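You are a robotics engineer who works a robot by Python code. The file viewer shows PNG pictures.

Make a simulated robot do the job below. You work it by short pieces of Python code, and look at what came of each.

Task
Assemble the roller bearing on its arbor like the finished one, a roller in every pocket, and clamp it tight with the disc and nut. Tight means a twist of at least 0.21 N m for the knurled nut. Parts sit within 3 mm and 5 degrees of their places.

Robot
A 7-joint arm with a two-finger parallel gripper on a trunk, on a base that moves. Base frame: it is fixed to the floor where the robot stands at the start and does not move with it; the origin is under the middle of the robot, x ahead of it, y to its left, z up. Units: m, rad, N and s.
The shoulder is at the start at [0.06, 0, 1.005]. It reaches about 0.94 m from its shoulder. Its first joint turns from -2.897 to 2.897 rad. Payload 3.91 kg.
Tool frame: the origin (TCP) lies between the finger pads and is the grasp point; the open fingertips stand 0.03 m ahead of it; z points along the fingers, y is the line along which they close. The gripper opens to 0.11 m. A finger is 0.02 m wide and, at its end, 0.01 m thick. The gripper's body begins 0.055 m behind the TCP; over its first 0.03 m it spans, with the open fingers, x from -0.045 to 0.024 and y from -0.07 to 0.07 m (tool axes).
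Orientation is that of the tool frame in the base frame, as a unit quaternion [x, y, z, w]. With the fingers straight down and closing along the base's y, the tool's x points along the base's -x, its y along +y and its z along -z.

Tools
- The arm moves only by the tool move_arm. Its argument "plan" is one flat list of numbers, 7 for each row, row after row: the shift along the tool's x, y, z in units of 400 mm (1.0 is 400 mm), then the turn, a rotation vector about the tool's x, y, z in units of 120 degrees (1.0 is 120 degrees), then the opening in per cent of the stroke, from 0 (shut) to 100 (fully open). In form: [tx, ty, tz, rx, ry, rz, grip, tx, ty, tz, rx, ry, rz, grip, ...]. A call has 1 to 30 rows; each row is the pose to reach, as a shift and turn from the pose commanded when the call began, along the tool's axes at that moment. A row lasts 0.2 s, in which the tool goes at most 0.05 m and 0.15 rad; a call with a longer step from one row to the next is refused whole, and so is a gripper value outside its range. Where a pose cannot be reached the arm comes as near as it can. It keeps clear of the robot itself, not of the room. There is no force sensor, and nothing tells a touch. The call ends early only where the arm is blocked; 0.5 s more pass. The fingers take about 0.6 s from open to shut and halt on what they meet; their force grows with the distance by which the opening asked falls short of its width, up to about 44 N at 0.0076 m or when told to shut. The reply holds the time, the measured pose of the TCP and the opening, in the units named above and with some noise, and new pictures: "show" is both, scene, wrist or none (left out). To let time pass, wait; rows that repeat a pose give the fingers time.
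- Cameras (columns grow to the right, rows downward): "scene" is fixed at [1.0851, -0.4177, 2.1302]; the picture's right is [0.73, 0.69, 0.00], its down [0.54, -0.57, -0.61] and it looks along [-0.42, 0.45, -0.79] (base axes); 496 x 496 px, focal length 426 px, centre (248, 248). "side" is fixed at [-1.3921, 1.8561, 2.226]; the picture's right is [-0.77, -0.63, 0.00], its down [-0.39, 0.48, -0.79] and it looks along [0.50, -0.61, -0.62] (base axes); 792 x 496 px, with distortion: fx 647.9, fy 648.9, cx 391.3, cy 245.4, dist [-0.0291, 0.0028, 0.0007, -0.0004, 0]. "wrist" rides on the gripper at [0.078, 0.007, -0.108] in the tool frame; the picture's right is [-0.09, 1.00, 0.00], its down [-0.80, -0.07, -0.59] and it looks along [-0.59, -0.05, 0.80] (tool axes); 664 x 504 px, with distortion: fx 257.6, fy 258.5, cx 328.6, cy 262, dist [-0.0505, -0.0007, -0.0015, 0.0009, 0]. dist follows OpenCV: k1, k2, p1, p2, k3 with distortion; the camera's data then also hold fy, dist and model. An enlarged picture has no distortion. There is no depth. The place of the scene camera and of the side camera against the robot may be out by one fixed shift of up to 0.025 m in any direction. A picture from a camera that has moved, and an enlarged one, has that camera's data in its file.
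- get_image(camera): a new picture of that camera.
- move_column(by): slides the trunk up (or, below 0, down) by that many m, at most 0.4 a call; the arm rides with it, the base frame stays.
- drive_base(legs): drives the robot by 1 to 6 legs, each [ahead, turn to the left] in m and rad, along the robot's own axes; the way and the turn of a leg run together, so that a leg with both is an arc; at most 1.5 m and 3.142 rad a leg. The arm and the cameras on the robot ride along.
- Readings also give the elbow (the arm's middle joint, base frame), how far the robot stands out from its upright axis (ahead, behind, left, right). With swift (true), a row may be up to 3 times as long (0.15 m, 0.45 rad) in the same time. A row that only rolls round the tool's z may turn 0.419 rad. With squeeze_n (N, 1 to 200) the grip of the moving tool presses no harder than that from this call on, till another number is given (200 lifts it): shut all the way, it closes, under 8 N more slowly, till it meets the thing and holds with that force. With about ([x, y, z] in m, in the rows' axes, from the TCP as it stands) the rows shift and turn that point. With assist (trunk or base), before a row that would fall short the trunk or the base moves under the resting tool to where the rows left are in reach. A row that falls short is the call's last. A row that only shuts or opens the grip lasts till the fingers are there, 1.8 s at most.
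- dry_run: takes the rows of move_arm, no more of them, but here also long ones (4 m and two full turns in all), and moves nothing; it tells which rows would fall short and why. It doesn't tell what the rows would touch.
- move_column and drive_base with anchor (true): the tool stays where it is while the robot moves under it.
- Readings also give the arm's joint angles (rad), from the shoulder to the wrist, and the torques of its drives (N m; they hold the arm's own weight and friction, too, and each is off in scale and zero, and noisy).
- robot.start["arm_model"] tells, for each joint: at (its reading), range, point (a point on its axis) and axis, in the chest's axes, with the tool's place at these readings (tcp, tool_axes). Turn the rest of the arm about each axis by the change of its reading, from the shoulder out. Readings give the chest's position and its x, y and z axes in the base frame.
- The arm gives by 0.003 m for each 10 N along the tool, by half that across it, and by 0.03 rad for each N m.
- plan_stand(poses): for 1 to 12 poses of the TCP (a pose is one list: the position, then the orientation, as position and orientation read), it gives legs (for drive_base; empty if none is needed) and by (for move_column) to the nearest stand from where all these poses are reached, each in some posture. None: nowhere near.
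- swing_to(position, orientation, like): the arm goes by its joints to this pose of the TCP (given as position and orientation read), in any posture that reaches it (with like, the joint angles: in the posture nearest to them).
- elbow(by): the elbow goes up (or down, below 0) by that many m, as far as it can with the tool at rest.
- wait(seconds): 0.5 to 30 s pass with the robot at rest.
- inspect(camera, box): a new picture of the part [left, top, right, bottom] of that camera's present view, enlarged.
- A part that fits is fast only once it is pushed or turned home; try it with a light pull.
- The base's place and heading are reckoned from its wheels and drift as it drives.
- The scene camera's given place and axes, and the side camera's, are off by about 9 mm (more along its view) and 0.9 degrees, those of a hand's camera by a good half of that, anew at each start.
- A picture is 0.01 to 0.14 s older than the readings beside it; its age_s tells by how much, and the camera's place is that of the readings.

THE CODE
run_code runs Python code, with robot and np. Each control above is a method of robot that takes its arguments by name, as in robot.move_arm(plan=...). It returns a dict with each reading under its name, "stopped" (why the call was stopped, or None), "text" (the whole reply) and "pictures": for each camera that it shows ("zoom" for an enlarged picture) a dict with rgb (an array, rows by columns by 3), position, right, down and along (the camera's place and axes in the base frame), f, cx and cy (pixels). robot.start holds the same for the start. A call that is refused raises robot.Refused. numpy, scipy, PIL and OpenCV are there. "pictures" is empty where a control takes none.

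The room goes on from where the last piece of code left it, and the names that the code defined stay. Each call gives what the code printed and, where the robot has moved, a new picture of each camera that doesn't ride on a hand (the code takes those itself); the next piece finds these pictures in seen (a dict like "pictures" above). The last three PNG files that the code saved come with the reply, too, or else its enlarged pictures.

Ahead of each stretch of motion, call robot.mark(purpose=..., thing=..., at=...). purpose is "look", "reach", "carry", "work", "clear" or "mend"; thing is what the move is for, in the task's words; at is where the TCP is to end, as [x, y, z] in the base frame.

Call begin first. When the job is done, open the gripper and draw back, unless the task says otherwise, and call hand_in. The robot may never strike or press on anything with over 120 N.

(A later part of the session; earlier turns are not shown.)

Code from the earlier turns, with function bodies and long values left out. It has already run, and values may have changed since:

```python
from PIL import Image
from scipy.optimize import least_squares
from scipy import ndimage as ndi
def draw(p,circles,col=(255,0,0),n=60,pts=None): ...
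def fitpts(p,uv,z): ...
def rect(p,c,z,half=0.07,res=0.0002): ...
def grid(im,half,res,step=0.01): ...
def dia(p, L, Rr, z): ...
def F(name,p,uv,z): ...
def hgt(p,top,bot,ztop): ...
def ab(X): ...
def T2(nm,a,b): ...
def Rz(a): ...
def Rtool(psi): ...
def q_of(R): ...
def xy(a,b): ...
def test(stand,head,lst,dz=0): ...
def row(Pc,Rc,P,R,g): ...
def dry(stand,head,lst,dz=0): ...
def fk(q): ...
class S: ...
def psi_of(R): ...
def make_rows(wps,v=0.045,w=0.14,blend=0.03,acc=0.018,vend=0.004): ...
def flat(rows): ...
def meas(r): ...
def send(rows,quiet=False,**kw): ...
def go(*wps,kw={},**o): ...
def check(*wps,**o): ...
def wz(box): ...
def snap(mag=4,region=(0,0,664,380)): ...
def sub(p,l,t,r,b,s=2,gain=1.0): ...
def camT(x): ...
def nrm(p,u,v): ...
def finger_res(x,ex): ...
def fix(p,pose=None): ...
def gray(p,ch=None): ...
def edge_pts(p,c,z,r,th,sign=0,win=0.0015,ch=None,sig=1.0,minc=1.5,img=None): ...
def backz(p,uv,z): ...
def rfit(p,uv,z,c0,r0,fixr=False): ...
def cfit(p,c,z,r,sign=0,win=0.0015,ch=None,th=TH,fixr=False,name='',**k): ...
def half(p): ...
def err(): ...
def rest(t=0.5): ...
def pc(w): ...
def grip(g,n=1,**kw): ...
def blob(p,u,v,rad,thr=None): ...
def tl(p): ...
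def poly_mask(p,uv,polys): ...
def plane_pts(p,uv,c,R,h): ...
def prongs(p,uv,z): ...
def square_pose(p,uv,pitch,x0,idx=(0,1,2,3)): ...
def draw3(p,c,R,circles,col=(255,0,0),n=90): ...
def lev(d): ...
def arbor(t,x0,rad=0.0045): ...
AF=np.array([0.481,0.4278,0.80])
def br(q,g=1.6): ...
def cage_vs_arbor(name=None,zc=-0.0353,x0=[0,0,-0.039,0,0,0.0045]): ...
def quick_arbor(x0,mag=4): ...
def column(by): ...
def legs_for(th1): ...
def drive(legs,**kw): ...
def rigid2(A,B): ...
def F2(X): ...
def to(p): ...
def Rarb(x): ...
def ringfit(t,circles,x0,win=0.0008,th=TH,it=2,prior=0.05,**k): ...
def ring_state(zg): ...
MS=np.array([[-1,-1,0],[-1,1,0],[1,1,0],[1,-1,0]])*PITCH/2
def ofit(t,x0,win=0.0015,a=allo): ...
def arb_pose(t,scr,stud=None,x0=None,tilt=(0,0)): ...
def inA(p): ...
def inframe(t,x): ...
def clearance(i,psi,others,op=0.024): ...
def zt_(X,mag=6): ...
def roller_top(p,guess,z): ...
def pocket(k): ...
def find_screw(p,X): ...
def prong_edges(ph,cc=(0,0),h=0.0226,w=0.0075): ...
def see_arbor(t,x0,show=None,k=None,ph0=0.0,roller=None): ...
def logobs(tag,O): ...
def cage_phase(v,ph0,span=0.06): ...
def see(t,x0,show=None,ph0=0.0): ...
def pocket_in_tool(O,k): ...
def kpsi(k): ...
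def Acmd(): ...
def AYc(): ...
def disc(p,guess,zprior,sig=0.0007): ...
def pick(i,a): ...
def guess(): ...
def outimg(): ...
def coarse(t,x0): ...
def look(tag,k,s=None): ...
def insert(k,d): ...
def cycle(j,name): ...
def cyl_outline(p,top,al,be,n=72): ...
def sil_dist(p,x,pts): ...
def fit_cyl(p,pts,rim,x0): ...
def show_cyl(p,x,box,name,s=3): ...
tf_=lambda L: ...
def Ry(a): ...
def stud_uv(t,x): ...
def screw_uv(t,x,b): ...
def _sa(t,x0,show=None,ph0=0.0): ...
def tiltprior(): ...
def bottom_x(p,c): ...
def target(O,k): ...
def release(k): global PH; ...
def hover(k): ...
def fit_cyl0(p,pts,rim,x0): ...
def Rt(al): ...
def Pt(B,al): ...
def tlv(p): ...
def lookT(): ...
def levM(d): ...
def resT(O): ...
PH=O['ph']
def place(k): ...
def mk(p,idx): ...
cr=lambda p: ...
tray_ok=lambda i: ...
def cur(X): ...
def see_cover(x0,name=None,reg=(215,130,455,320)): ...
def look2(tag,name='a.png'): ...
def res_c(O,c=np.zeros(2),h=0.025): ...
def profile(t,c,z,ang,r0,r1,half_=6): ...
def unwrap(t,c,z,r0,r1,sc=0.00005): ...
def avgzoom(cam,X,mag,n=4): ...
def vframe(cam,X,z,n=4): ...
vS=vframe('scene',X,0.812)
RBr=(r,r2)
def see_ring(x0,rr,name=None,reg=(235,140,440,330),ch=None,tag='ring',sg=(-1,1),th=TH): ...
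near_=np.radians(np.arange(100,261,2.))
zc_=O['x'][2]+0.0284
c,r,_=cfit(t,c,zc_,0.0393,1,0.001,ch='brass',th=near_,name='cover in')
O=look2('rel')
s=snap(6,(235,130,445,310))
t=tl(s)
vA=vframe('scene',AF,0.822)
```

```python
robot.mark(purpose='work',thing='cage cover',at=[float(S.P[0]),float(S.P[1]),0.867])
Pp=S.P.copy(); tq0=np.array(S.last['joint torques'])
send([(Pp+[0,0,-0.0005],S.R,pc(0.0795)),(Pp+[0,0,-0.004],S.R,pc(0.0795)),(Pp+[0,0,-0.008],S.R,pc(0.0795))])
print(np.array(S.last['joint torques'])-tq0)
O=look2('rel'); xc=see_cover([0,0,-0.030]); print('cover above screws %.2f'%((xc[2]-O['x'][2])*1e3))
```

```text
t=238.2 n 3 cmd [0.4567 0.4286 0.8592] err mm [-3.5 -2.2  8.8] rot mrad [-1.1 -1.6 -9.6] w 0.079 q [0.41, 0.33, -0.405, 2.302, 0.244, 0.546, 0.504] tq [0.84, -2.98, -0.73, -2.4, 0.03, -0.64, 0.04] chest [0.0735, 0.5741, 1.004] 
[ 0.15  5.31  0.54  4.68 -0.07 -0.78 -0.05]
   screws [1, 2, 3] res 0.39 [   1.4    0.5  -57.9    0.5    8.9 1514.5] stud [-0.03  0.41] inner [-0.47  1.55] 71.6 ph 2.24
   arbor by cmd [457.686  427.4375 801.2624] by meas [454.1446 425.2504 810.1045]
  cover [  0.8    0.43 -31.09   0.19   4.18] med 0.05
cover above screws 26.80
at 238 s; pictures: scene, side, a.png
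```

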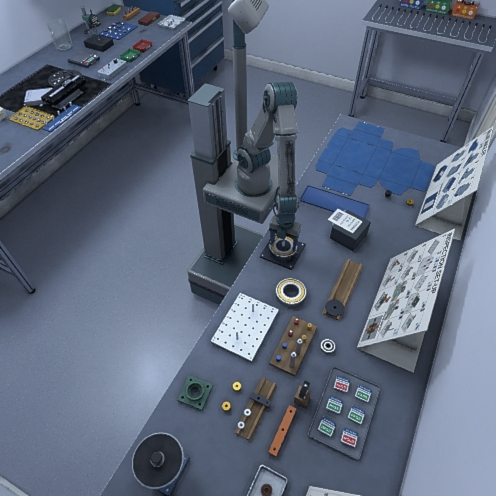

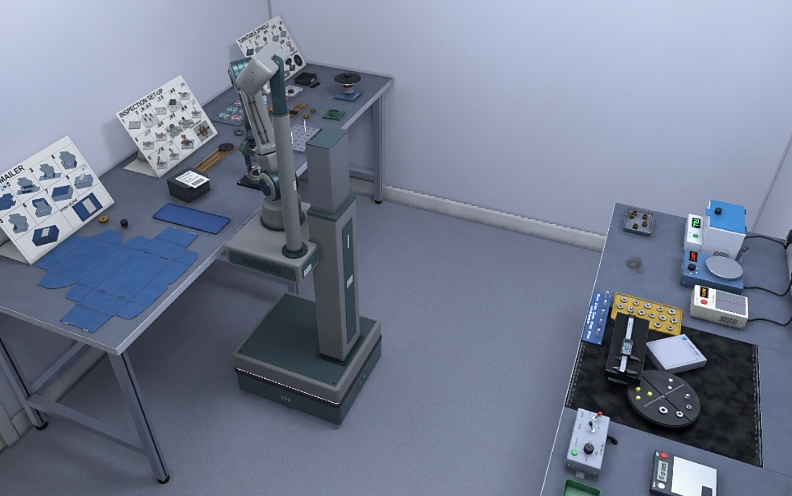

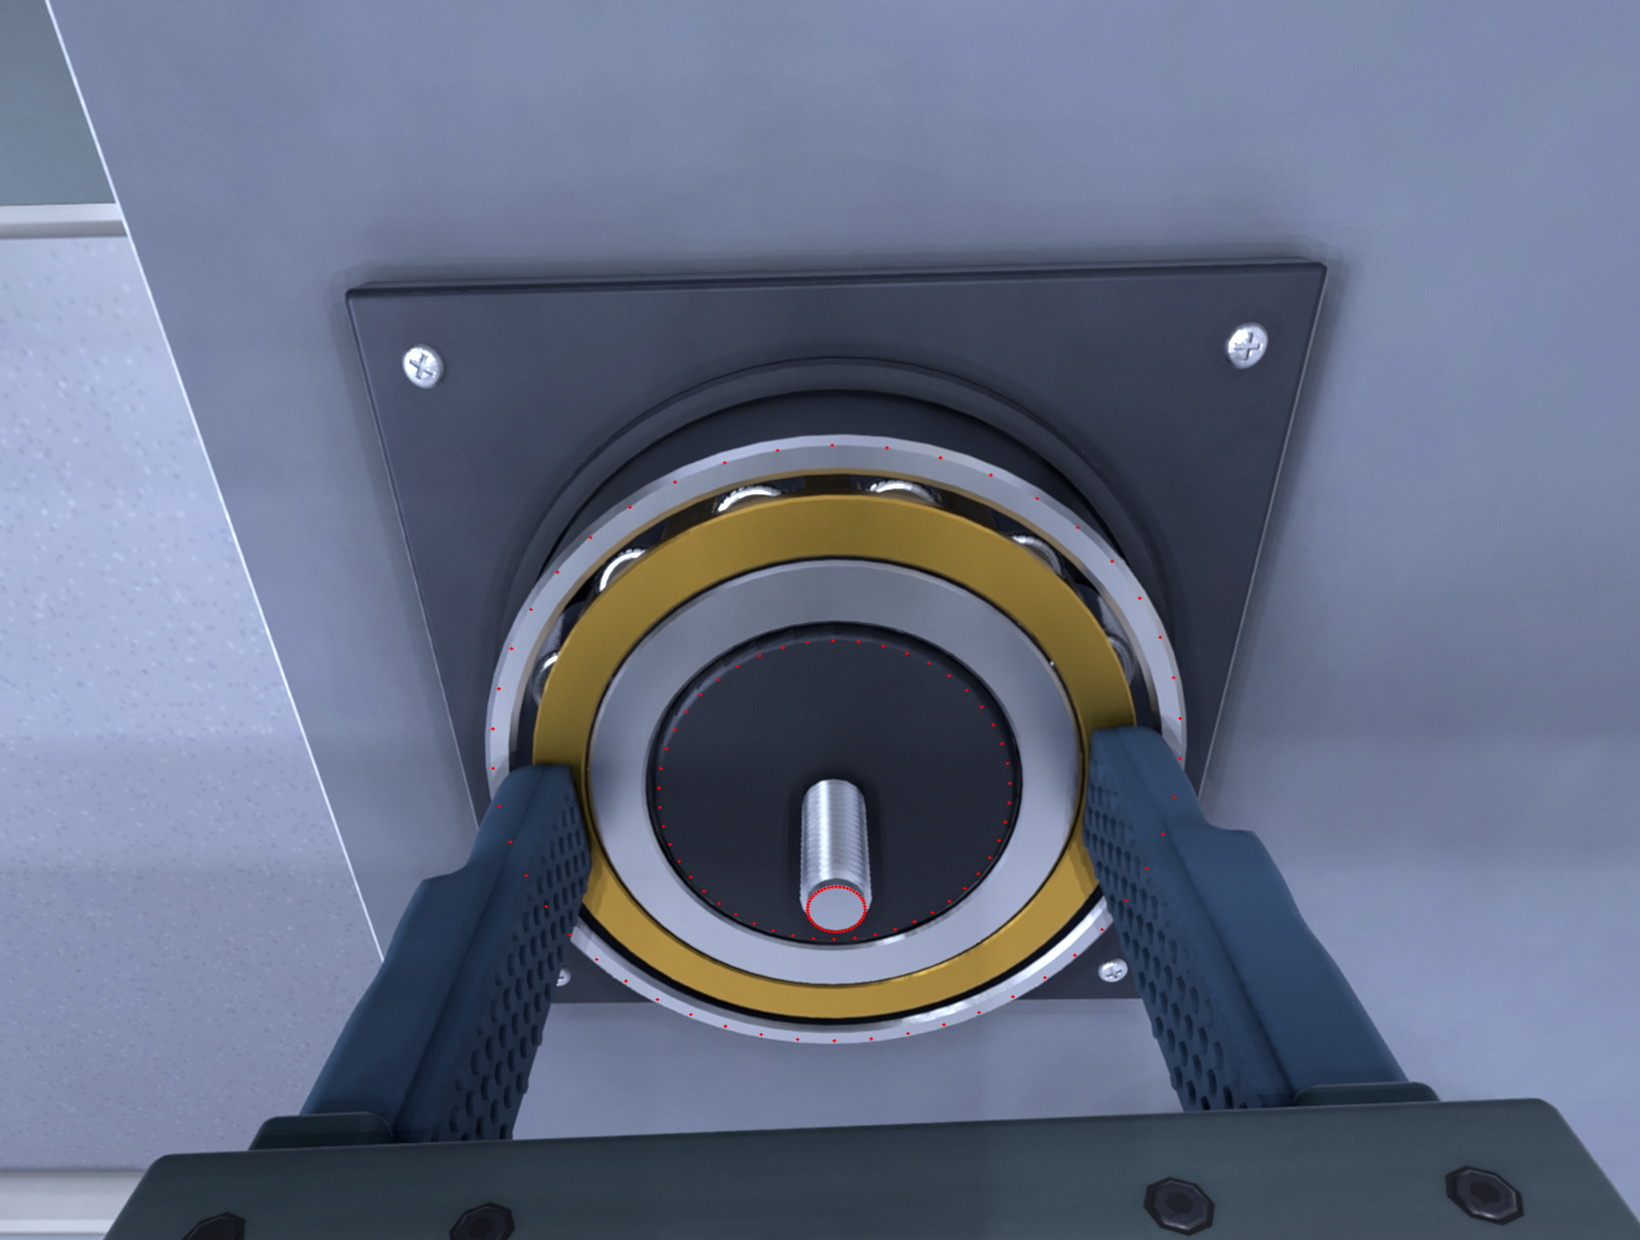

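```python
robot.mark(purpose='clear',thing='cage cover',at=[float(S.P[0]),float(S.P[1]),0.91])
go(dict(p=S.P+[0,0,0.022],v=0.015))
O=look2('up'); xc=see_cover([0.0005,0,O['x'][2]+0.027]); print('cover above screws %.2f'%((xc[2]-O['x'][2])*1e3))
s=snap(6,(235,110,445,310)); t=tl(s); vA=vframe('scene',AF,0.822)
Image.fromarray(np.vstack([unwrap(t,xc[:2],xc[2]+0.0004,0.026,0.057),unwrap(vA,[0,0],0,0.027,0.058,0.0001),unwrap(vS,[0,0],0,0.027,0.058,0.0001)])).save('b.png')
```

```text
t=239.0 n 2 cmd [0.4567 0.4286 0.8812] err mm [-2.6 -3.7  2.4] rot mrad [-1.1 -1.6 -9.6] w 0.0793 q [0.386, 0.29, -0.426, 2.29, 0.209, 0.593, 0.538] tq [0.77, -8.11, -1.29, -7.07, 0.04, 0.12, 0.02] chest [0.0766, 0.574, 1.0038] 
Traceback (most recent call last):
  File "code88", line 20, in _sa
    ci,ri,_=cfit(v,[0,0],0.0226,0.03545,-1,0.001,name=None); ph,q_=cage_phase(v,ph0)
            ~~~~^^^^^^^^^^^^^^^^^^^^^^^^^^^^^^^^^^^^^^^^^^^
  File "code23", line 28, in cfit
    uv=edge_pts(p,c,z,r,th,sign,w_,ch,**k); c,r,e,n=rfit(p,uv,z,c,r,fixr)
                                                    ~~~~^^^^^^^^^^^^^^^^^
  File "code23", line 21, in rfit
    P=backz(p,uv,z)[:,:2]
      ~~~~~^^^^^^^^
  File "code23", line 18, in backz
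    uv=np.atleast_2d(uv); d=np.c_[(uv[:,0]-p['cx'])/p['f'],(uv[:,1]-p['cy'])/p.get('fy',p['f']),np.ones(len(uv))]@Rof(p)
                                   ~~^^^^^
IndexError: index 0 is out of bounds for axis 1 with size 0
at 239 s; pictures: scene, side, 1534_zoom.png, 1535_zoom.png, 1536_zoom.png
```

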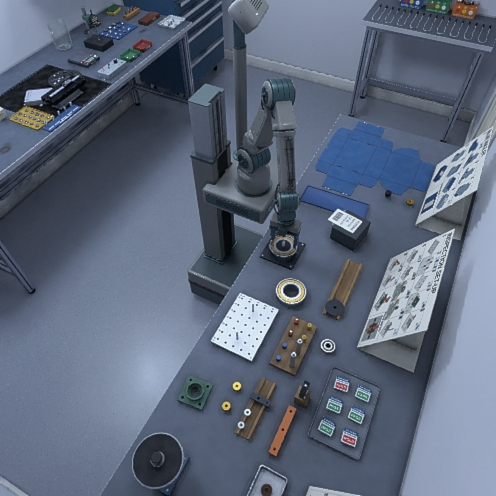

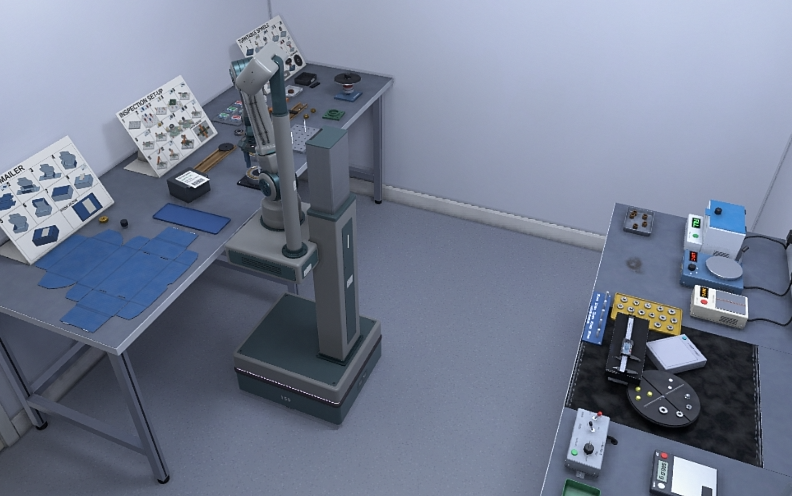

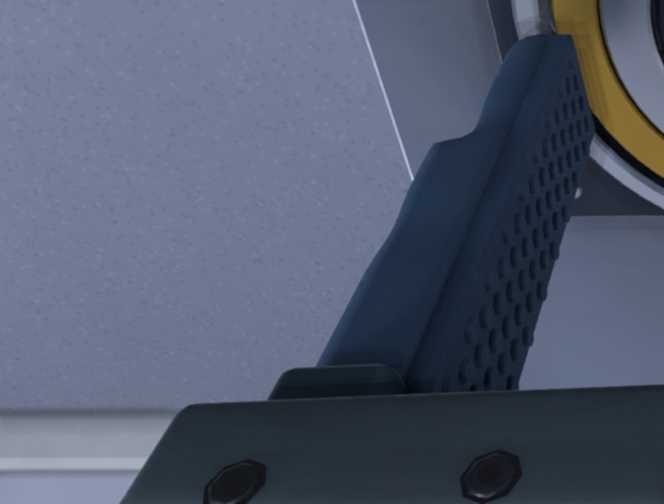

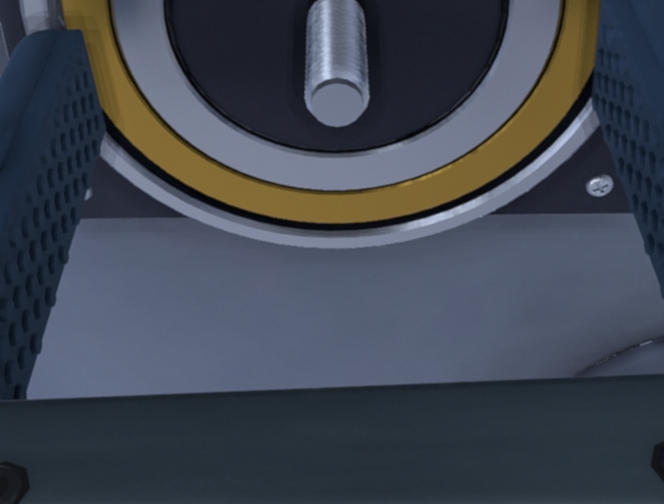

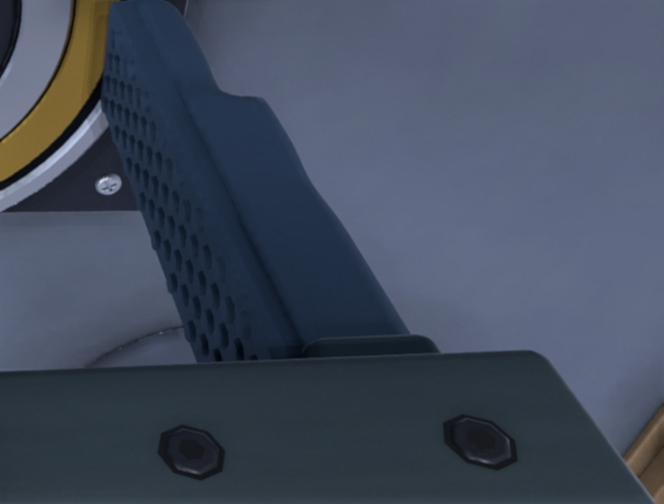

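```python
def look3(tag,name='a.png',reg=(130,40,540,350),tilt=(0.001,0.007),mag=4):
    s=snap(mag,reg); t=tl(s); g=guess(); g[3:5]=tilt; x=coarse(t,g); e_=99
    for it in range(2):
        scr={i:b for i in range(4) if (b:=find_screw(t,x[:3]+Rarb(x)@MS[i])) is not None}
        if len(scr)>=2:
            x,e_=arb_pose(t,scr,None,x,tilt); scr={i:screw_uv(t,x,b)[0] for i,b in scr.items()}; x,e_=arb_pose(t,scr,None,x,tilt)
    su=stud_uv(t,x); v=inframe(t,x); st=backz(v,su[None],0.054)[0,:2] if su is not None else np.array([np.nan]*2)
    print('   screws',list(scr),'res %.2f'%e_,np.round(x*1e3,1),'stud',np.round(st*1e3,2))
    O=dict(x=x,v=v,t=t,s=s,n=len(scr),res=e_,st=st,su=su,ph=PH)
    if tag and O['n']>=2 and e_<1.5: logobs(tag,O)
    if name: Image.fromarray(draw(br(v,1.3),[((0,0),0.054,0.004)],n=24)).save(name)
    return O
O=look3('up'); xc=see_cover([0.0005,0,O['x'][2]+0.027],reg=(215,110,455,320)); print('cover above screws %.2f'%((xc[2]-O['x'][2])*1e3))
s=snap(6,(235,110,445,310)); t=tl(s); vA=vframe('scene',AF,0.822)
Image.fromarray(np.vstack([unwrap(t,xc[:2],xc[2]+0.0004,0.026,0.057),unwrap(vA,[0,0],0,0.027,0.058,0.0001),unwrap(vS,[0,0],0,0.027,0.058,0.0001)])).save('b.png')
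```

```text
screws [1, 2, 3] res 0.11 [   0.8   -0.8  -73.6    0.4    8.4 1515.2] stud [-0.04  0.38]
   arbor by cmd [456.2893 427.5412 807.5792] by meas [453.6479 423.854  810.0214]
  cover [  0.21  -0.85 -46.73   0.06   4.59] med 0.05
cover above screws 26.85
cover c [0.481  0.4258] D 94.42 med 0.11 n 144
125.60845315983917 51.58495737536395
at 239 s; pictures: a.png, b.png
```

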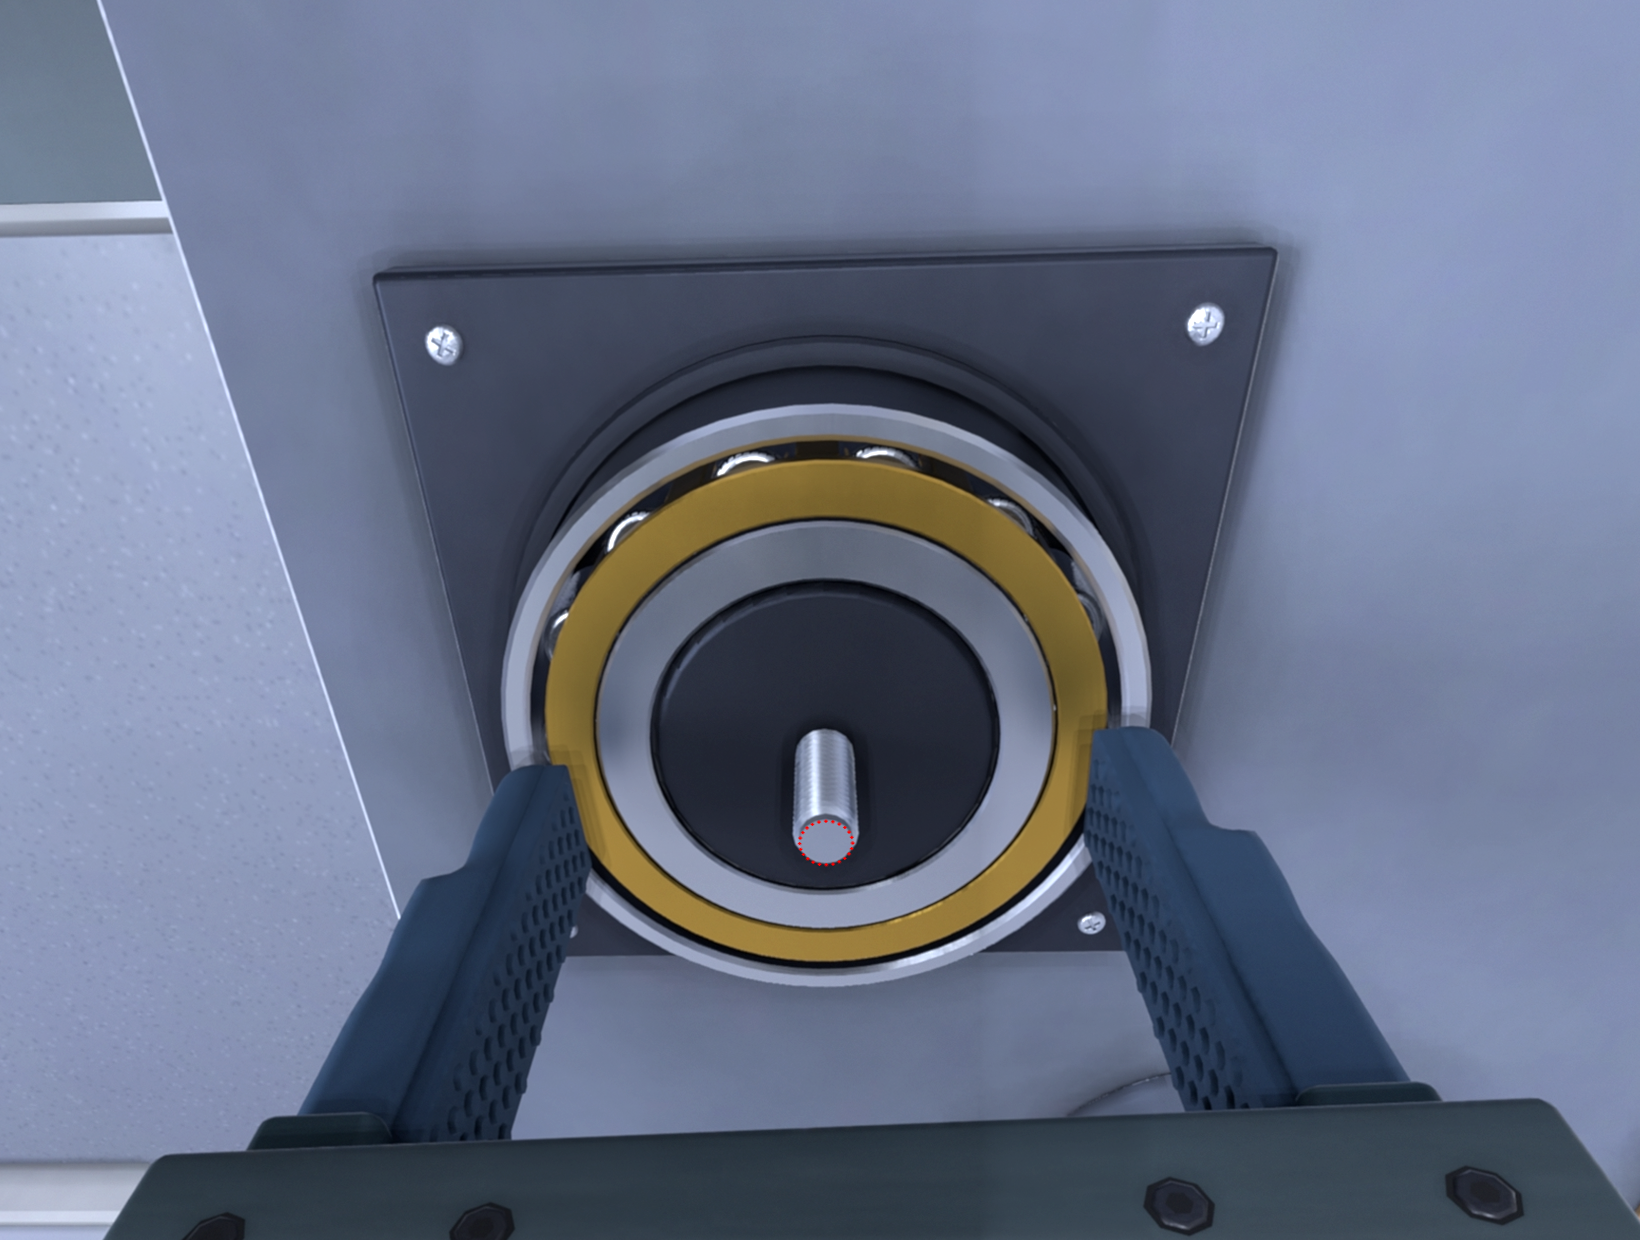

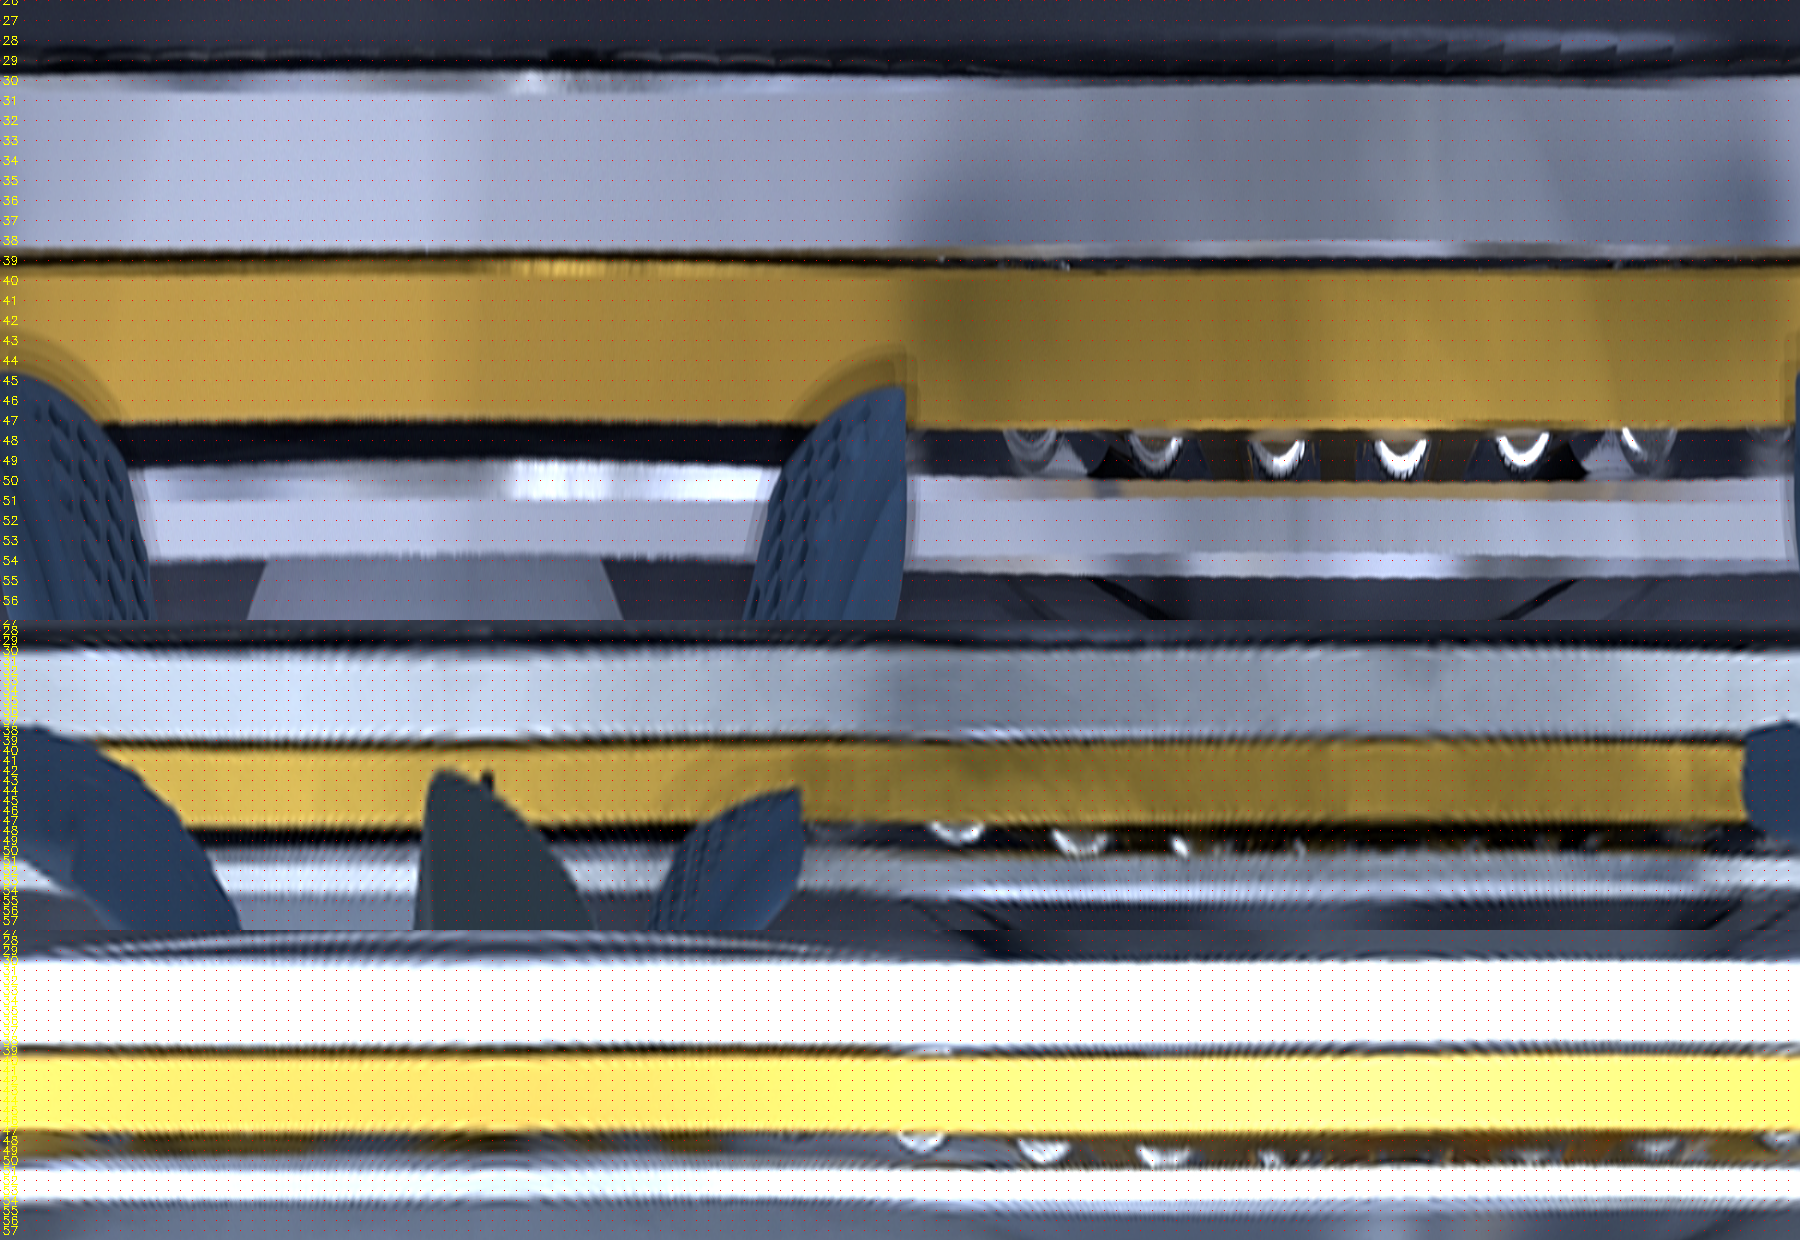

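```python
tgt=np.array([0.7640,0.3608]); robot.mark(purpose='reach',thing='disc',at=[0.7645,0.3558,0.843])
go(dict(p=[*S.P[:2],0.912],b=0.012,v=0.03),dict(p=[*tgt,0.905],g=pc(0.086),b=0.04),dict(p=[*tgt,0.8155-0.0027+0.007+0.030],v=0.025))
s=snap(5,(235,140,440,330)); t=tl(s); z=0.8155-meas(S.last)[0][2]; print(z)
Image.fromarray(br(t,1.6)['rgb']).save('a.png')
c,r,_=cfit(t,[0,0],z,0.034,1,0.006,name='disc out')
Image.fromarray(unwrap(br(t,1.4),c,z,0.030,0.038)).save('b.png')
```

```text
t=242.3 n 12 cmd [0.764  0.3608 0.8498] err mm [-3.9 -2.7  3. ] rot mrad [-8.3 -1.5 -6.8] w 0.0914 q [0.489, 1.012, -0.34, 1.044, 0.314, 1.126, 0.696] tq [1.35, -17.23, -2.61, -10.32, 0.12, 0.23, 0.05] chest [0.0766, 0.5741, 1.0039] 
-0.0373
disc out c [0.0028 0.0026] D 68.11 med 0.12 n 163
at 242 s; pictures: scene, side, a.png, b.png
```

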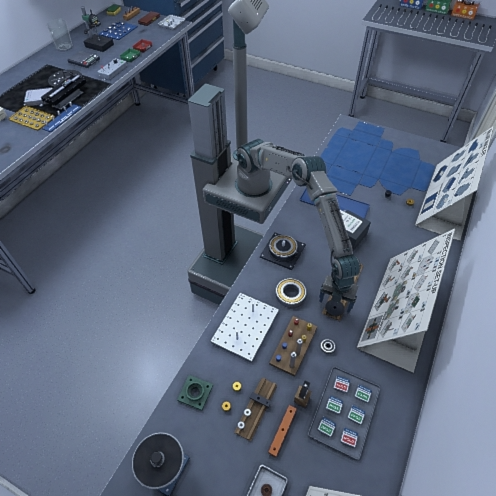

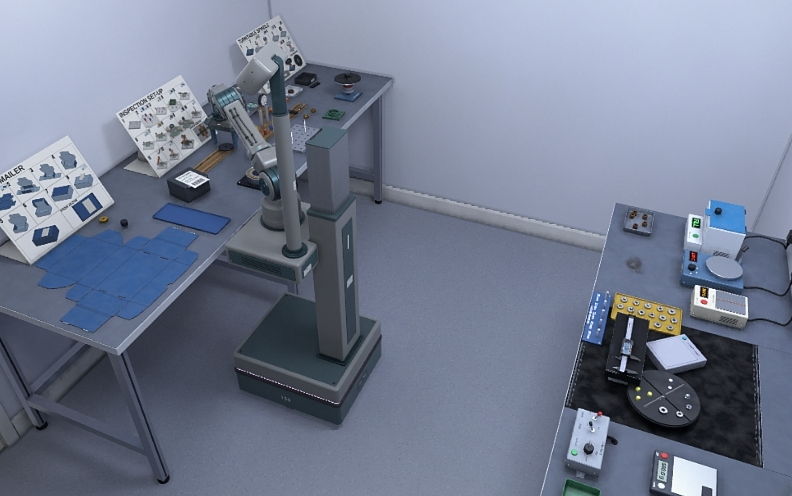

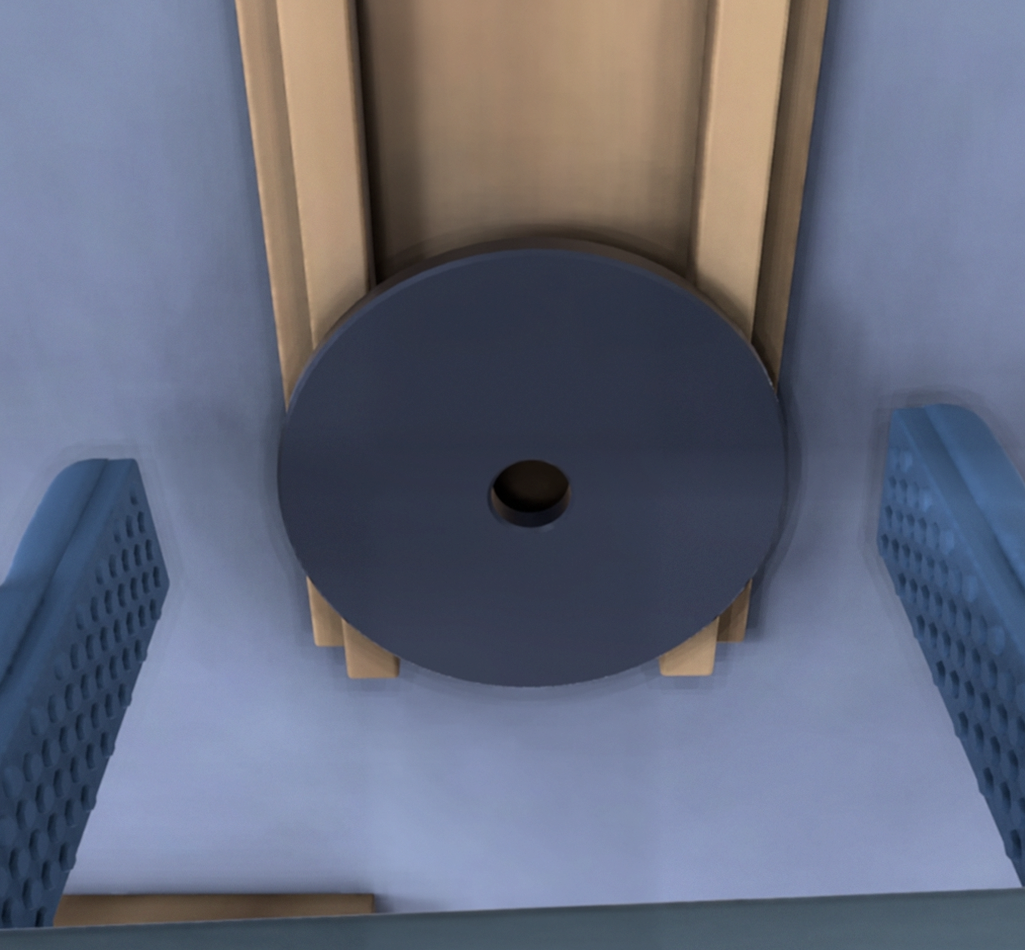

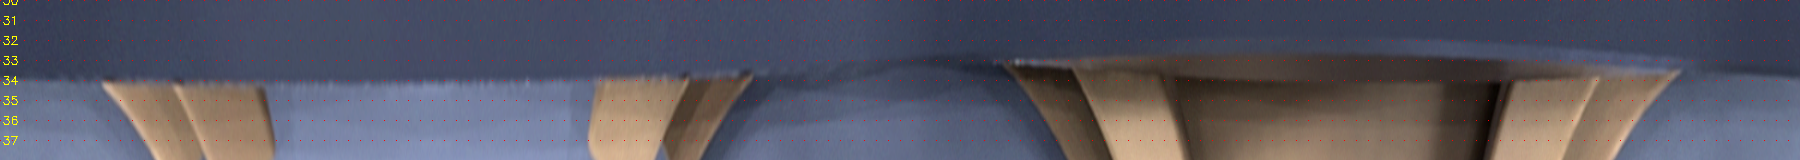

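```python
def see_disc(x0,name=None,reg=(235,140,440,330)):
    """far outline and sides of the disc (flat r=33.4, rim r=34 at 0.6 below)"""
    s=snap(5,reg); t=tl(s); S.t=t; x=np.array(x0[:3],float); G=ndi.gaussian_filter(gray(t),1.0)
    for w_ in (0.003,0.0008):
        a1=np.radians(np.arange(-105,106,2.)); uv1=edge_pts(t,x[:2],x[2]-0.0006,0.034,a1,1,w_,img=G)
        a2=np.radians(np.arange(140,221,2.)); uv2=edge_pts(t,x[:2],x[2]-0.0006,0.034,a2,-1,0.0007,img=G,minc=0.6) if w_<0.001 else np.zeros((0,2))
        uv=np.vstack([uv1,uv2.reshape(-1,2)])
        f=lambda y:np.r_[(np.linalg.norm(backz(t,uv,y[2]-0.0006)[:,:2]-y[:2],axis=1)-0.034)*1e3,(y[2]-x0[2])*20]
        s_=least_squares(f,x,loss='cauchy',f_scale=0.1,x_scale=1e-3); x=s_.x
    print('  disc',np.round(x*1e3,2),'med %.2f'%np.median(np.abs(s_.fun)),len(uv1),len(uv2))
    if name: Image.fromarray(draw(br(t,1.6),[(x[:2],x[2]-0.0006,0.034),(x[:2],x[2],0.006)],n=36)).save(name)
    return x
xd=see_disc([0.0046,0.0023,-0.0385])
P0=S.P.copy(); d=lev([xd[0],xd[1],0]); dz=-(xd[2]+0.030)+0.0037
send([(P0+d*0.9+[0,0,-0.6*dz],S.R,S.g),(P0+d+[0,0,-dz],S.R,S.g)])
xd=see_disc([0,0,-0.0263],'a.png')
```

```text
disc [  4.17   2.35 -38.16] med 0.08 101 41
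t=243.7 n 2 cmd [0.7677 0.3577 0.8379] err mm [-3.5 -3.9  3.7] rot mrad [-8.3 -1.5 -6.8] w 0.0856 q [0.497, 1.042, -0.337, 1.019, 0.316, 1.124, 0.696] tq [0.7, -17.83, -2.6, -10.47, 0.08, 0.24, 0.08] chest [0.0766, 0.574, 1.0039] 
  disc [ -0.54   0.57 -27.01] med 0.10 94 41
at 244 s; pictures: scene, side, a.png
```

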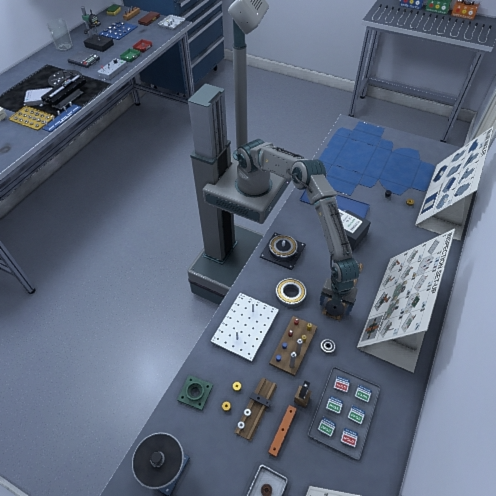

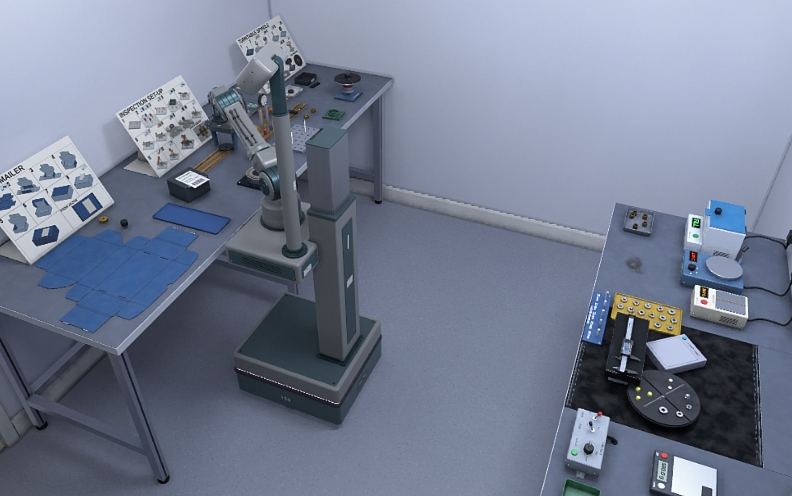

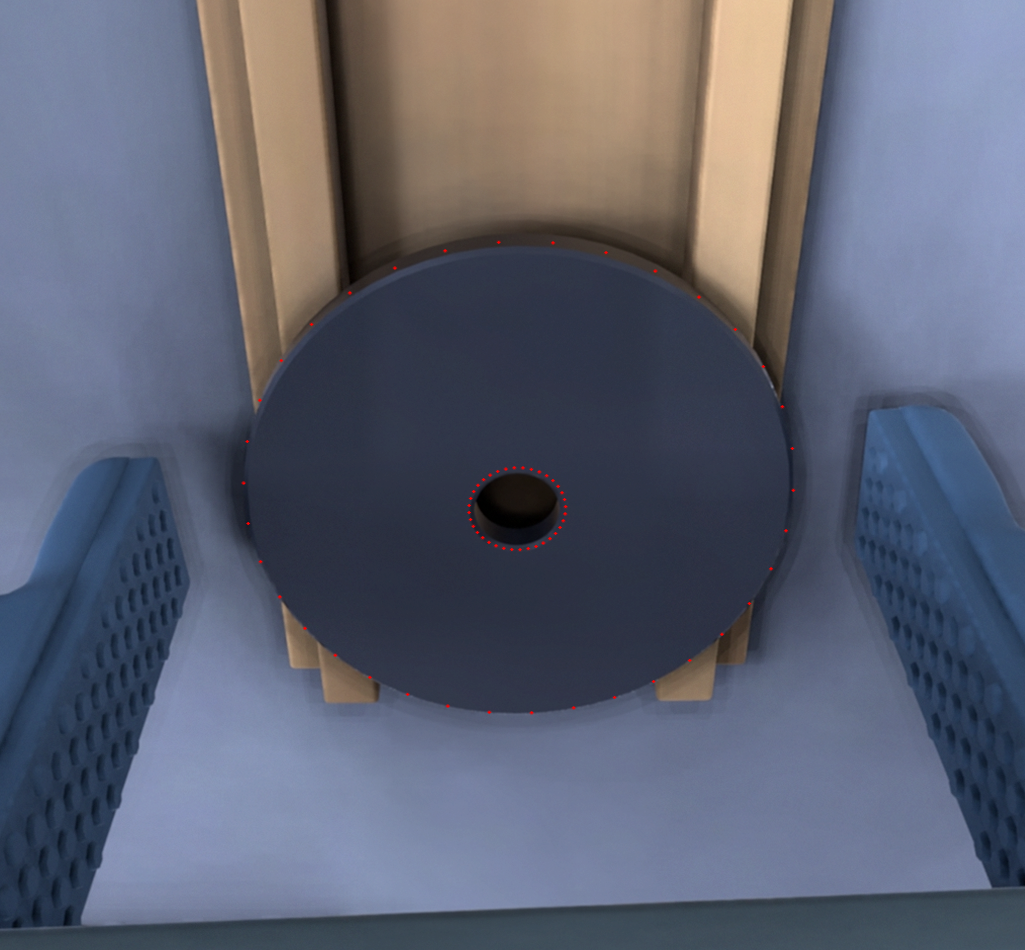

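```python
grip(0,squeeze_n=22)
xd=see_disc([xd[0],0,xd[2]])
assert 0.065<S.last['width']<0.069
A=Acmd(); robot.mark(purpose='carry',thing='disc',at=[float(A[0]),float(A[1]),0.87])
go(dict(p=S.P+[0,0,0.03],v=0.02))
xd=see_disc(xd,'a.png')
zh=zt_([xd[0],0,xd[2]]); Image.fromarray(br(zh,2)['rgb']).resize((1328,1008),Image.LANCZOS).save('b.png')
```

```text
t=244.9 n 1 cmd [0.7677 0.3577 0.8379] err mm [-3.3 -4.   4.1] rot mrad [-8.9  1.2 -6.8] w 0.0673 q [0.497, 1.042, -0.337, 1.016, 0.316, 1.126, 0.696] tq [0.58, -17.82, -2.62, -10.12, 0.12, 0.03, 0.05] chest [0.0766, 0.574, 1.0039] 
  disc [  0.03  -0.09 -28.23] med 0.08 103 41
t=245.8 n 3 cmd [0.7677 0.3577 0.8679] err mm [-4.5 -4.6  3.9] rot mrad [-8.9  1.2 -6.8] w 0.0676 q [0.497, 1.009, -0.344, 0.995, 0.307, 1.18, 0.703] tq [0.93, -18.04, -2.71, -11.03, 0.01, 0.22, 0.1] chest [0.0767, 0.574, 1.0039] 
  disc [ -0.19   0.   -27.9 ] med 0.05 106 17
at 246 s; pictures: scene, side, a.png, b.png
```

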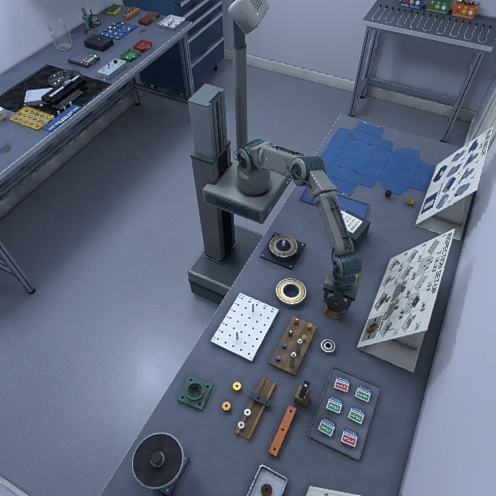

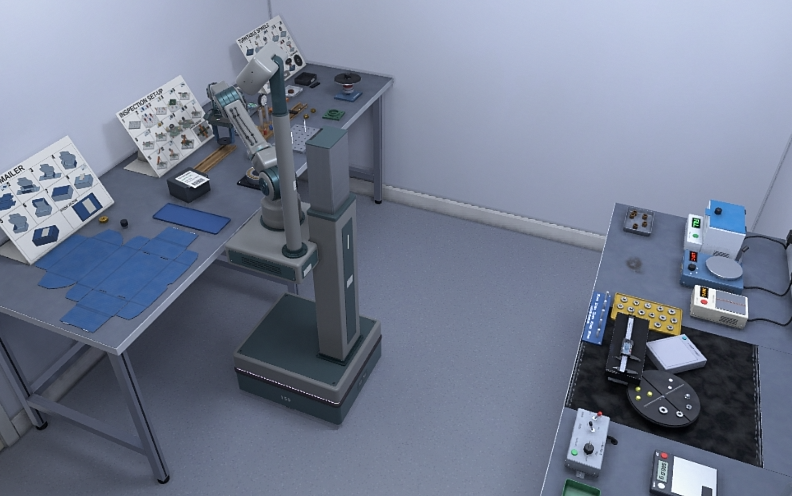

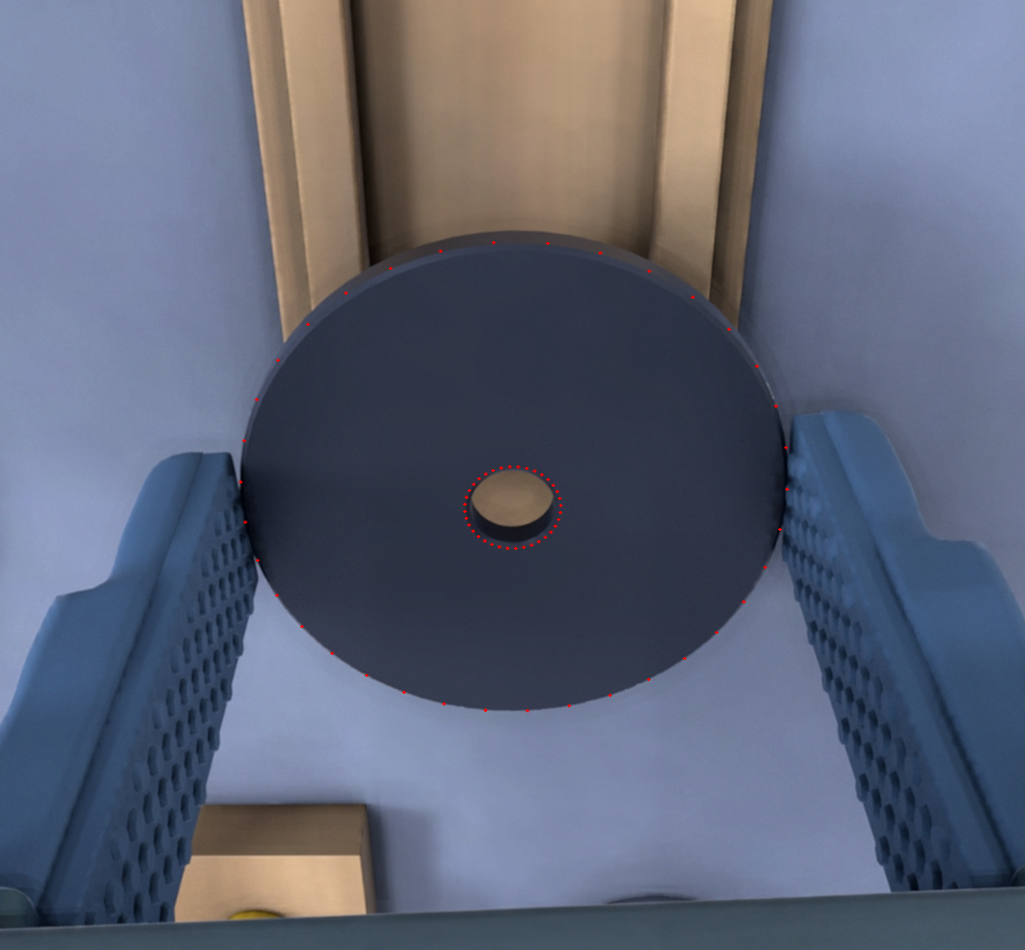

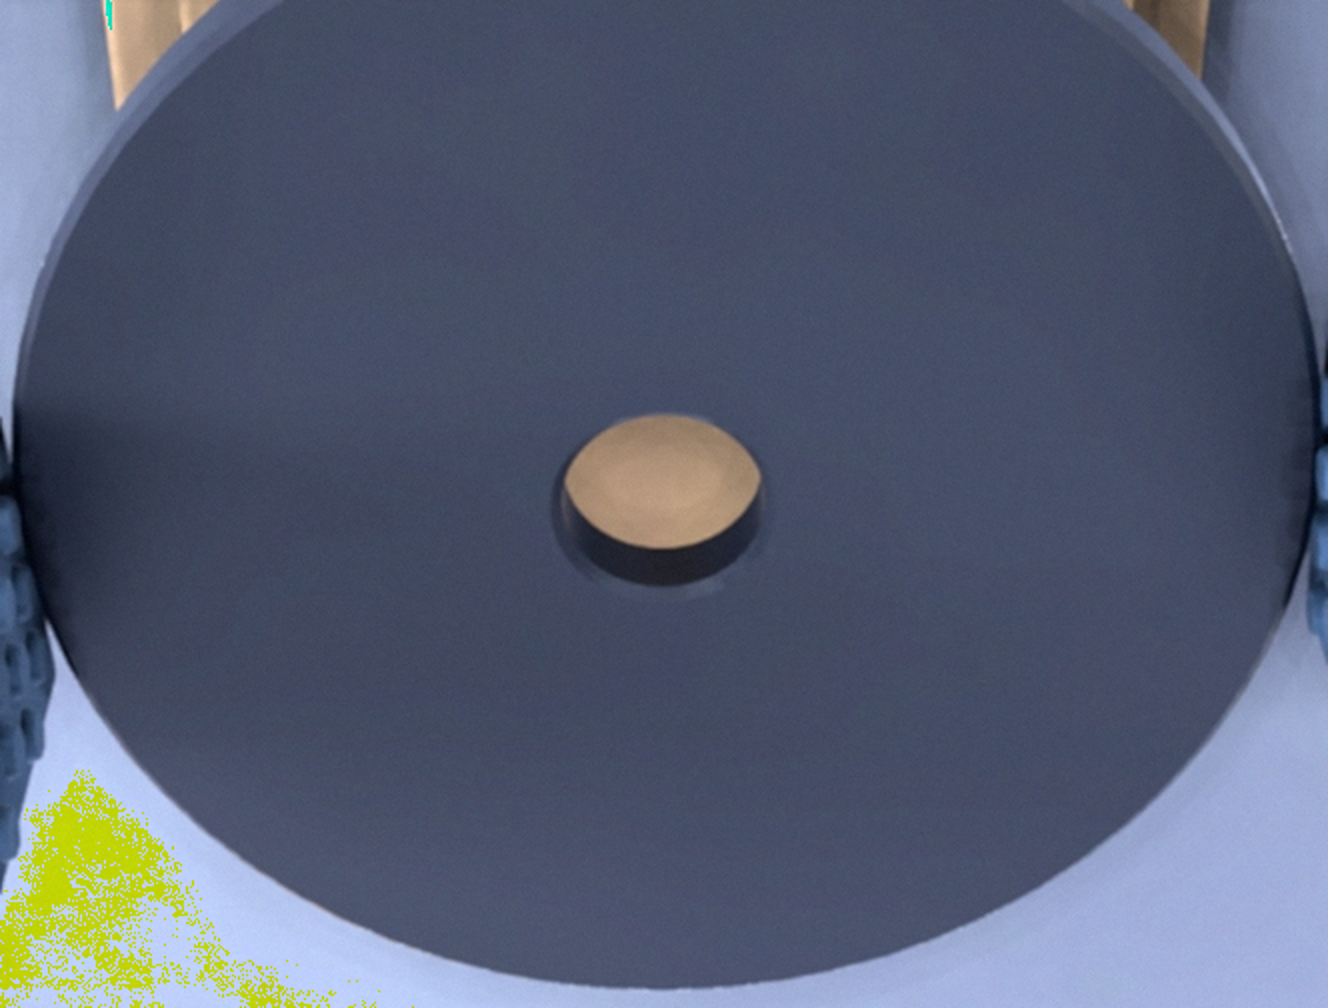

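```python
Xd=np.r_[0.7885,0.355,0.830]
p1=avgzoom('scene',Xd,16); p2=avgzoom('side',Xd,22)
Image.fromarray(np.hstack([br(p1,1.5)['rgb'],br(p2,1.5)['rgb'][:496]])).resize((1932,744),Image.LANCZOS).save('a.png')
za=zt_([0,0.034,-0.028]); zb=zt_([0,-0.034,-0.028])
Image.fromarray(np.hstack([br(zb,1.8)['rgb'][100:400,180:500],br(za,1.8)['rgb'][100:400,164:484]])).resize((1920,900),Image.LANCZOS).save('b.png')
print([robot.wait(seconds=0.5)['width'] for _ in range(1)]); print(see_disc(xd))
```

```text
[0.0676]
  disc [ -0.17  -0.   -27.93] med 0.06 106 16
[-0.0002 -0.     -0.0279]
at 246 s; pictures: scene, side, a.png, b.png
```

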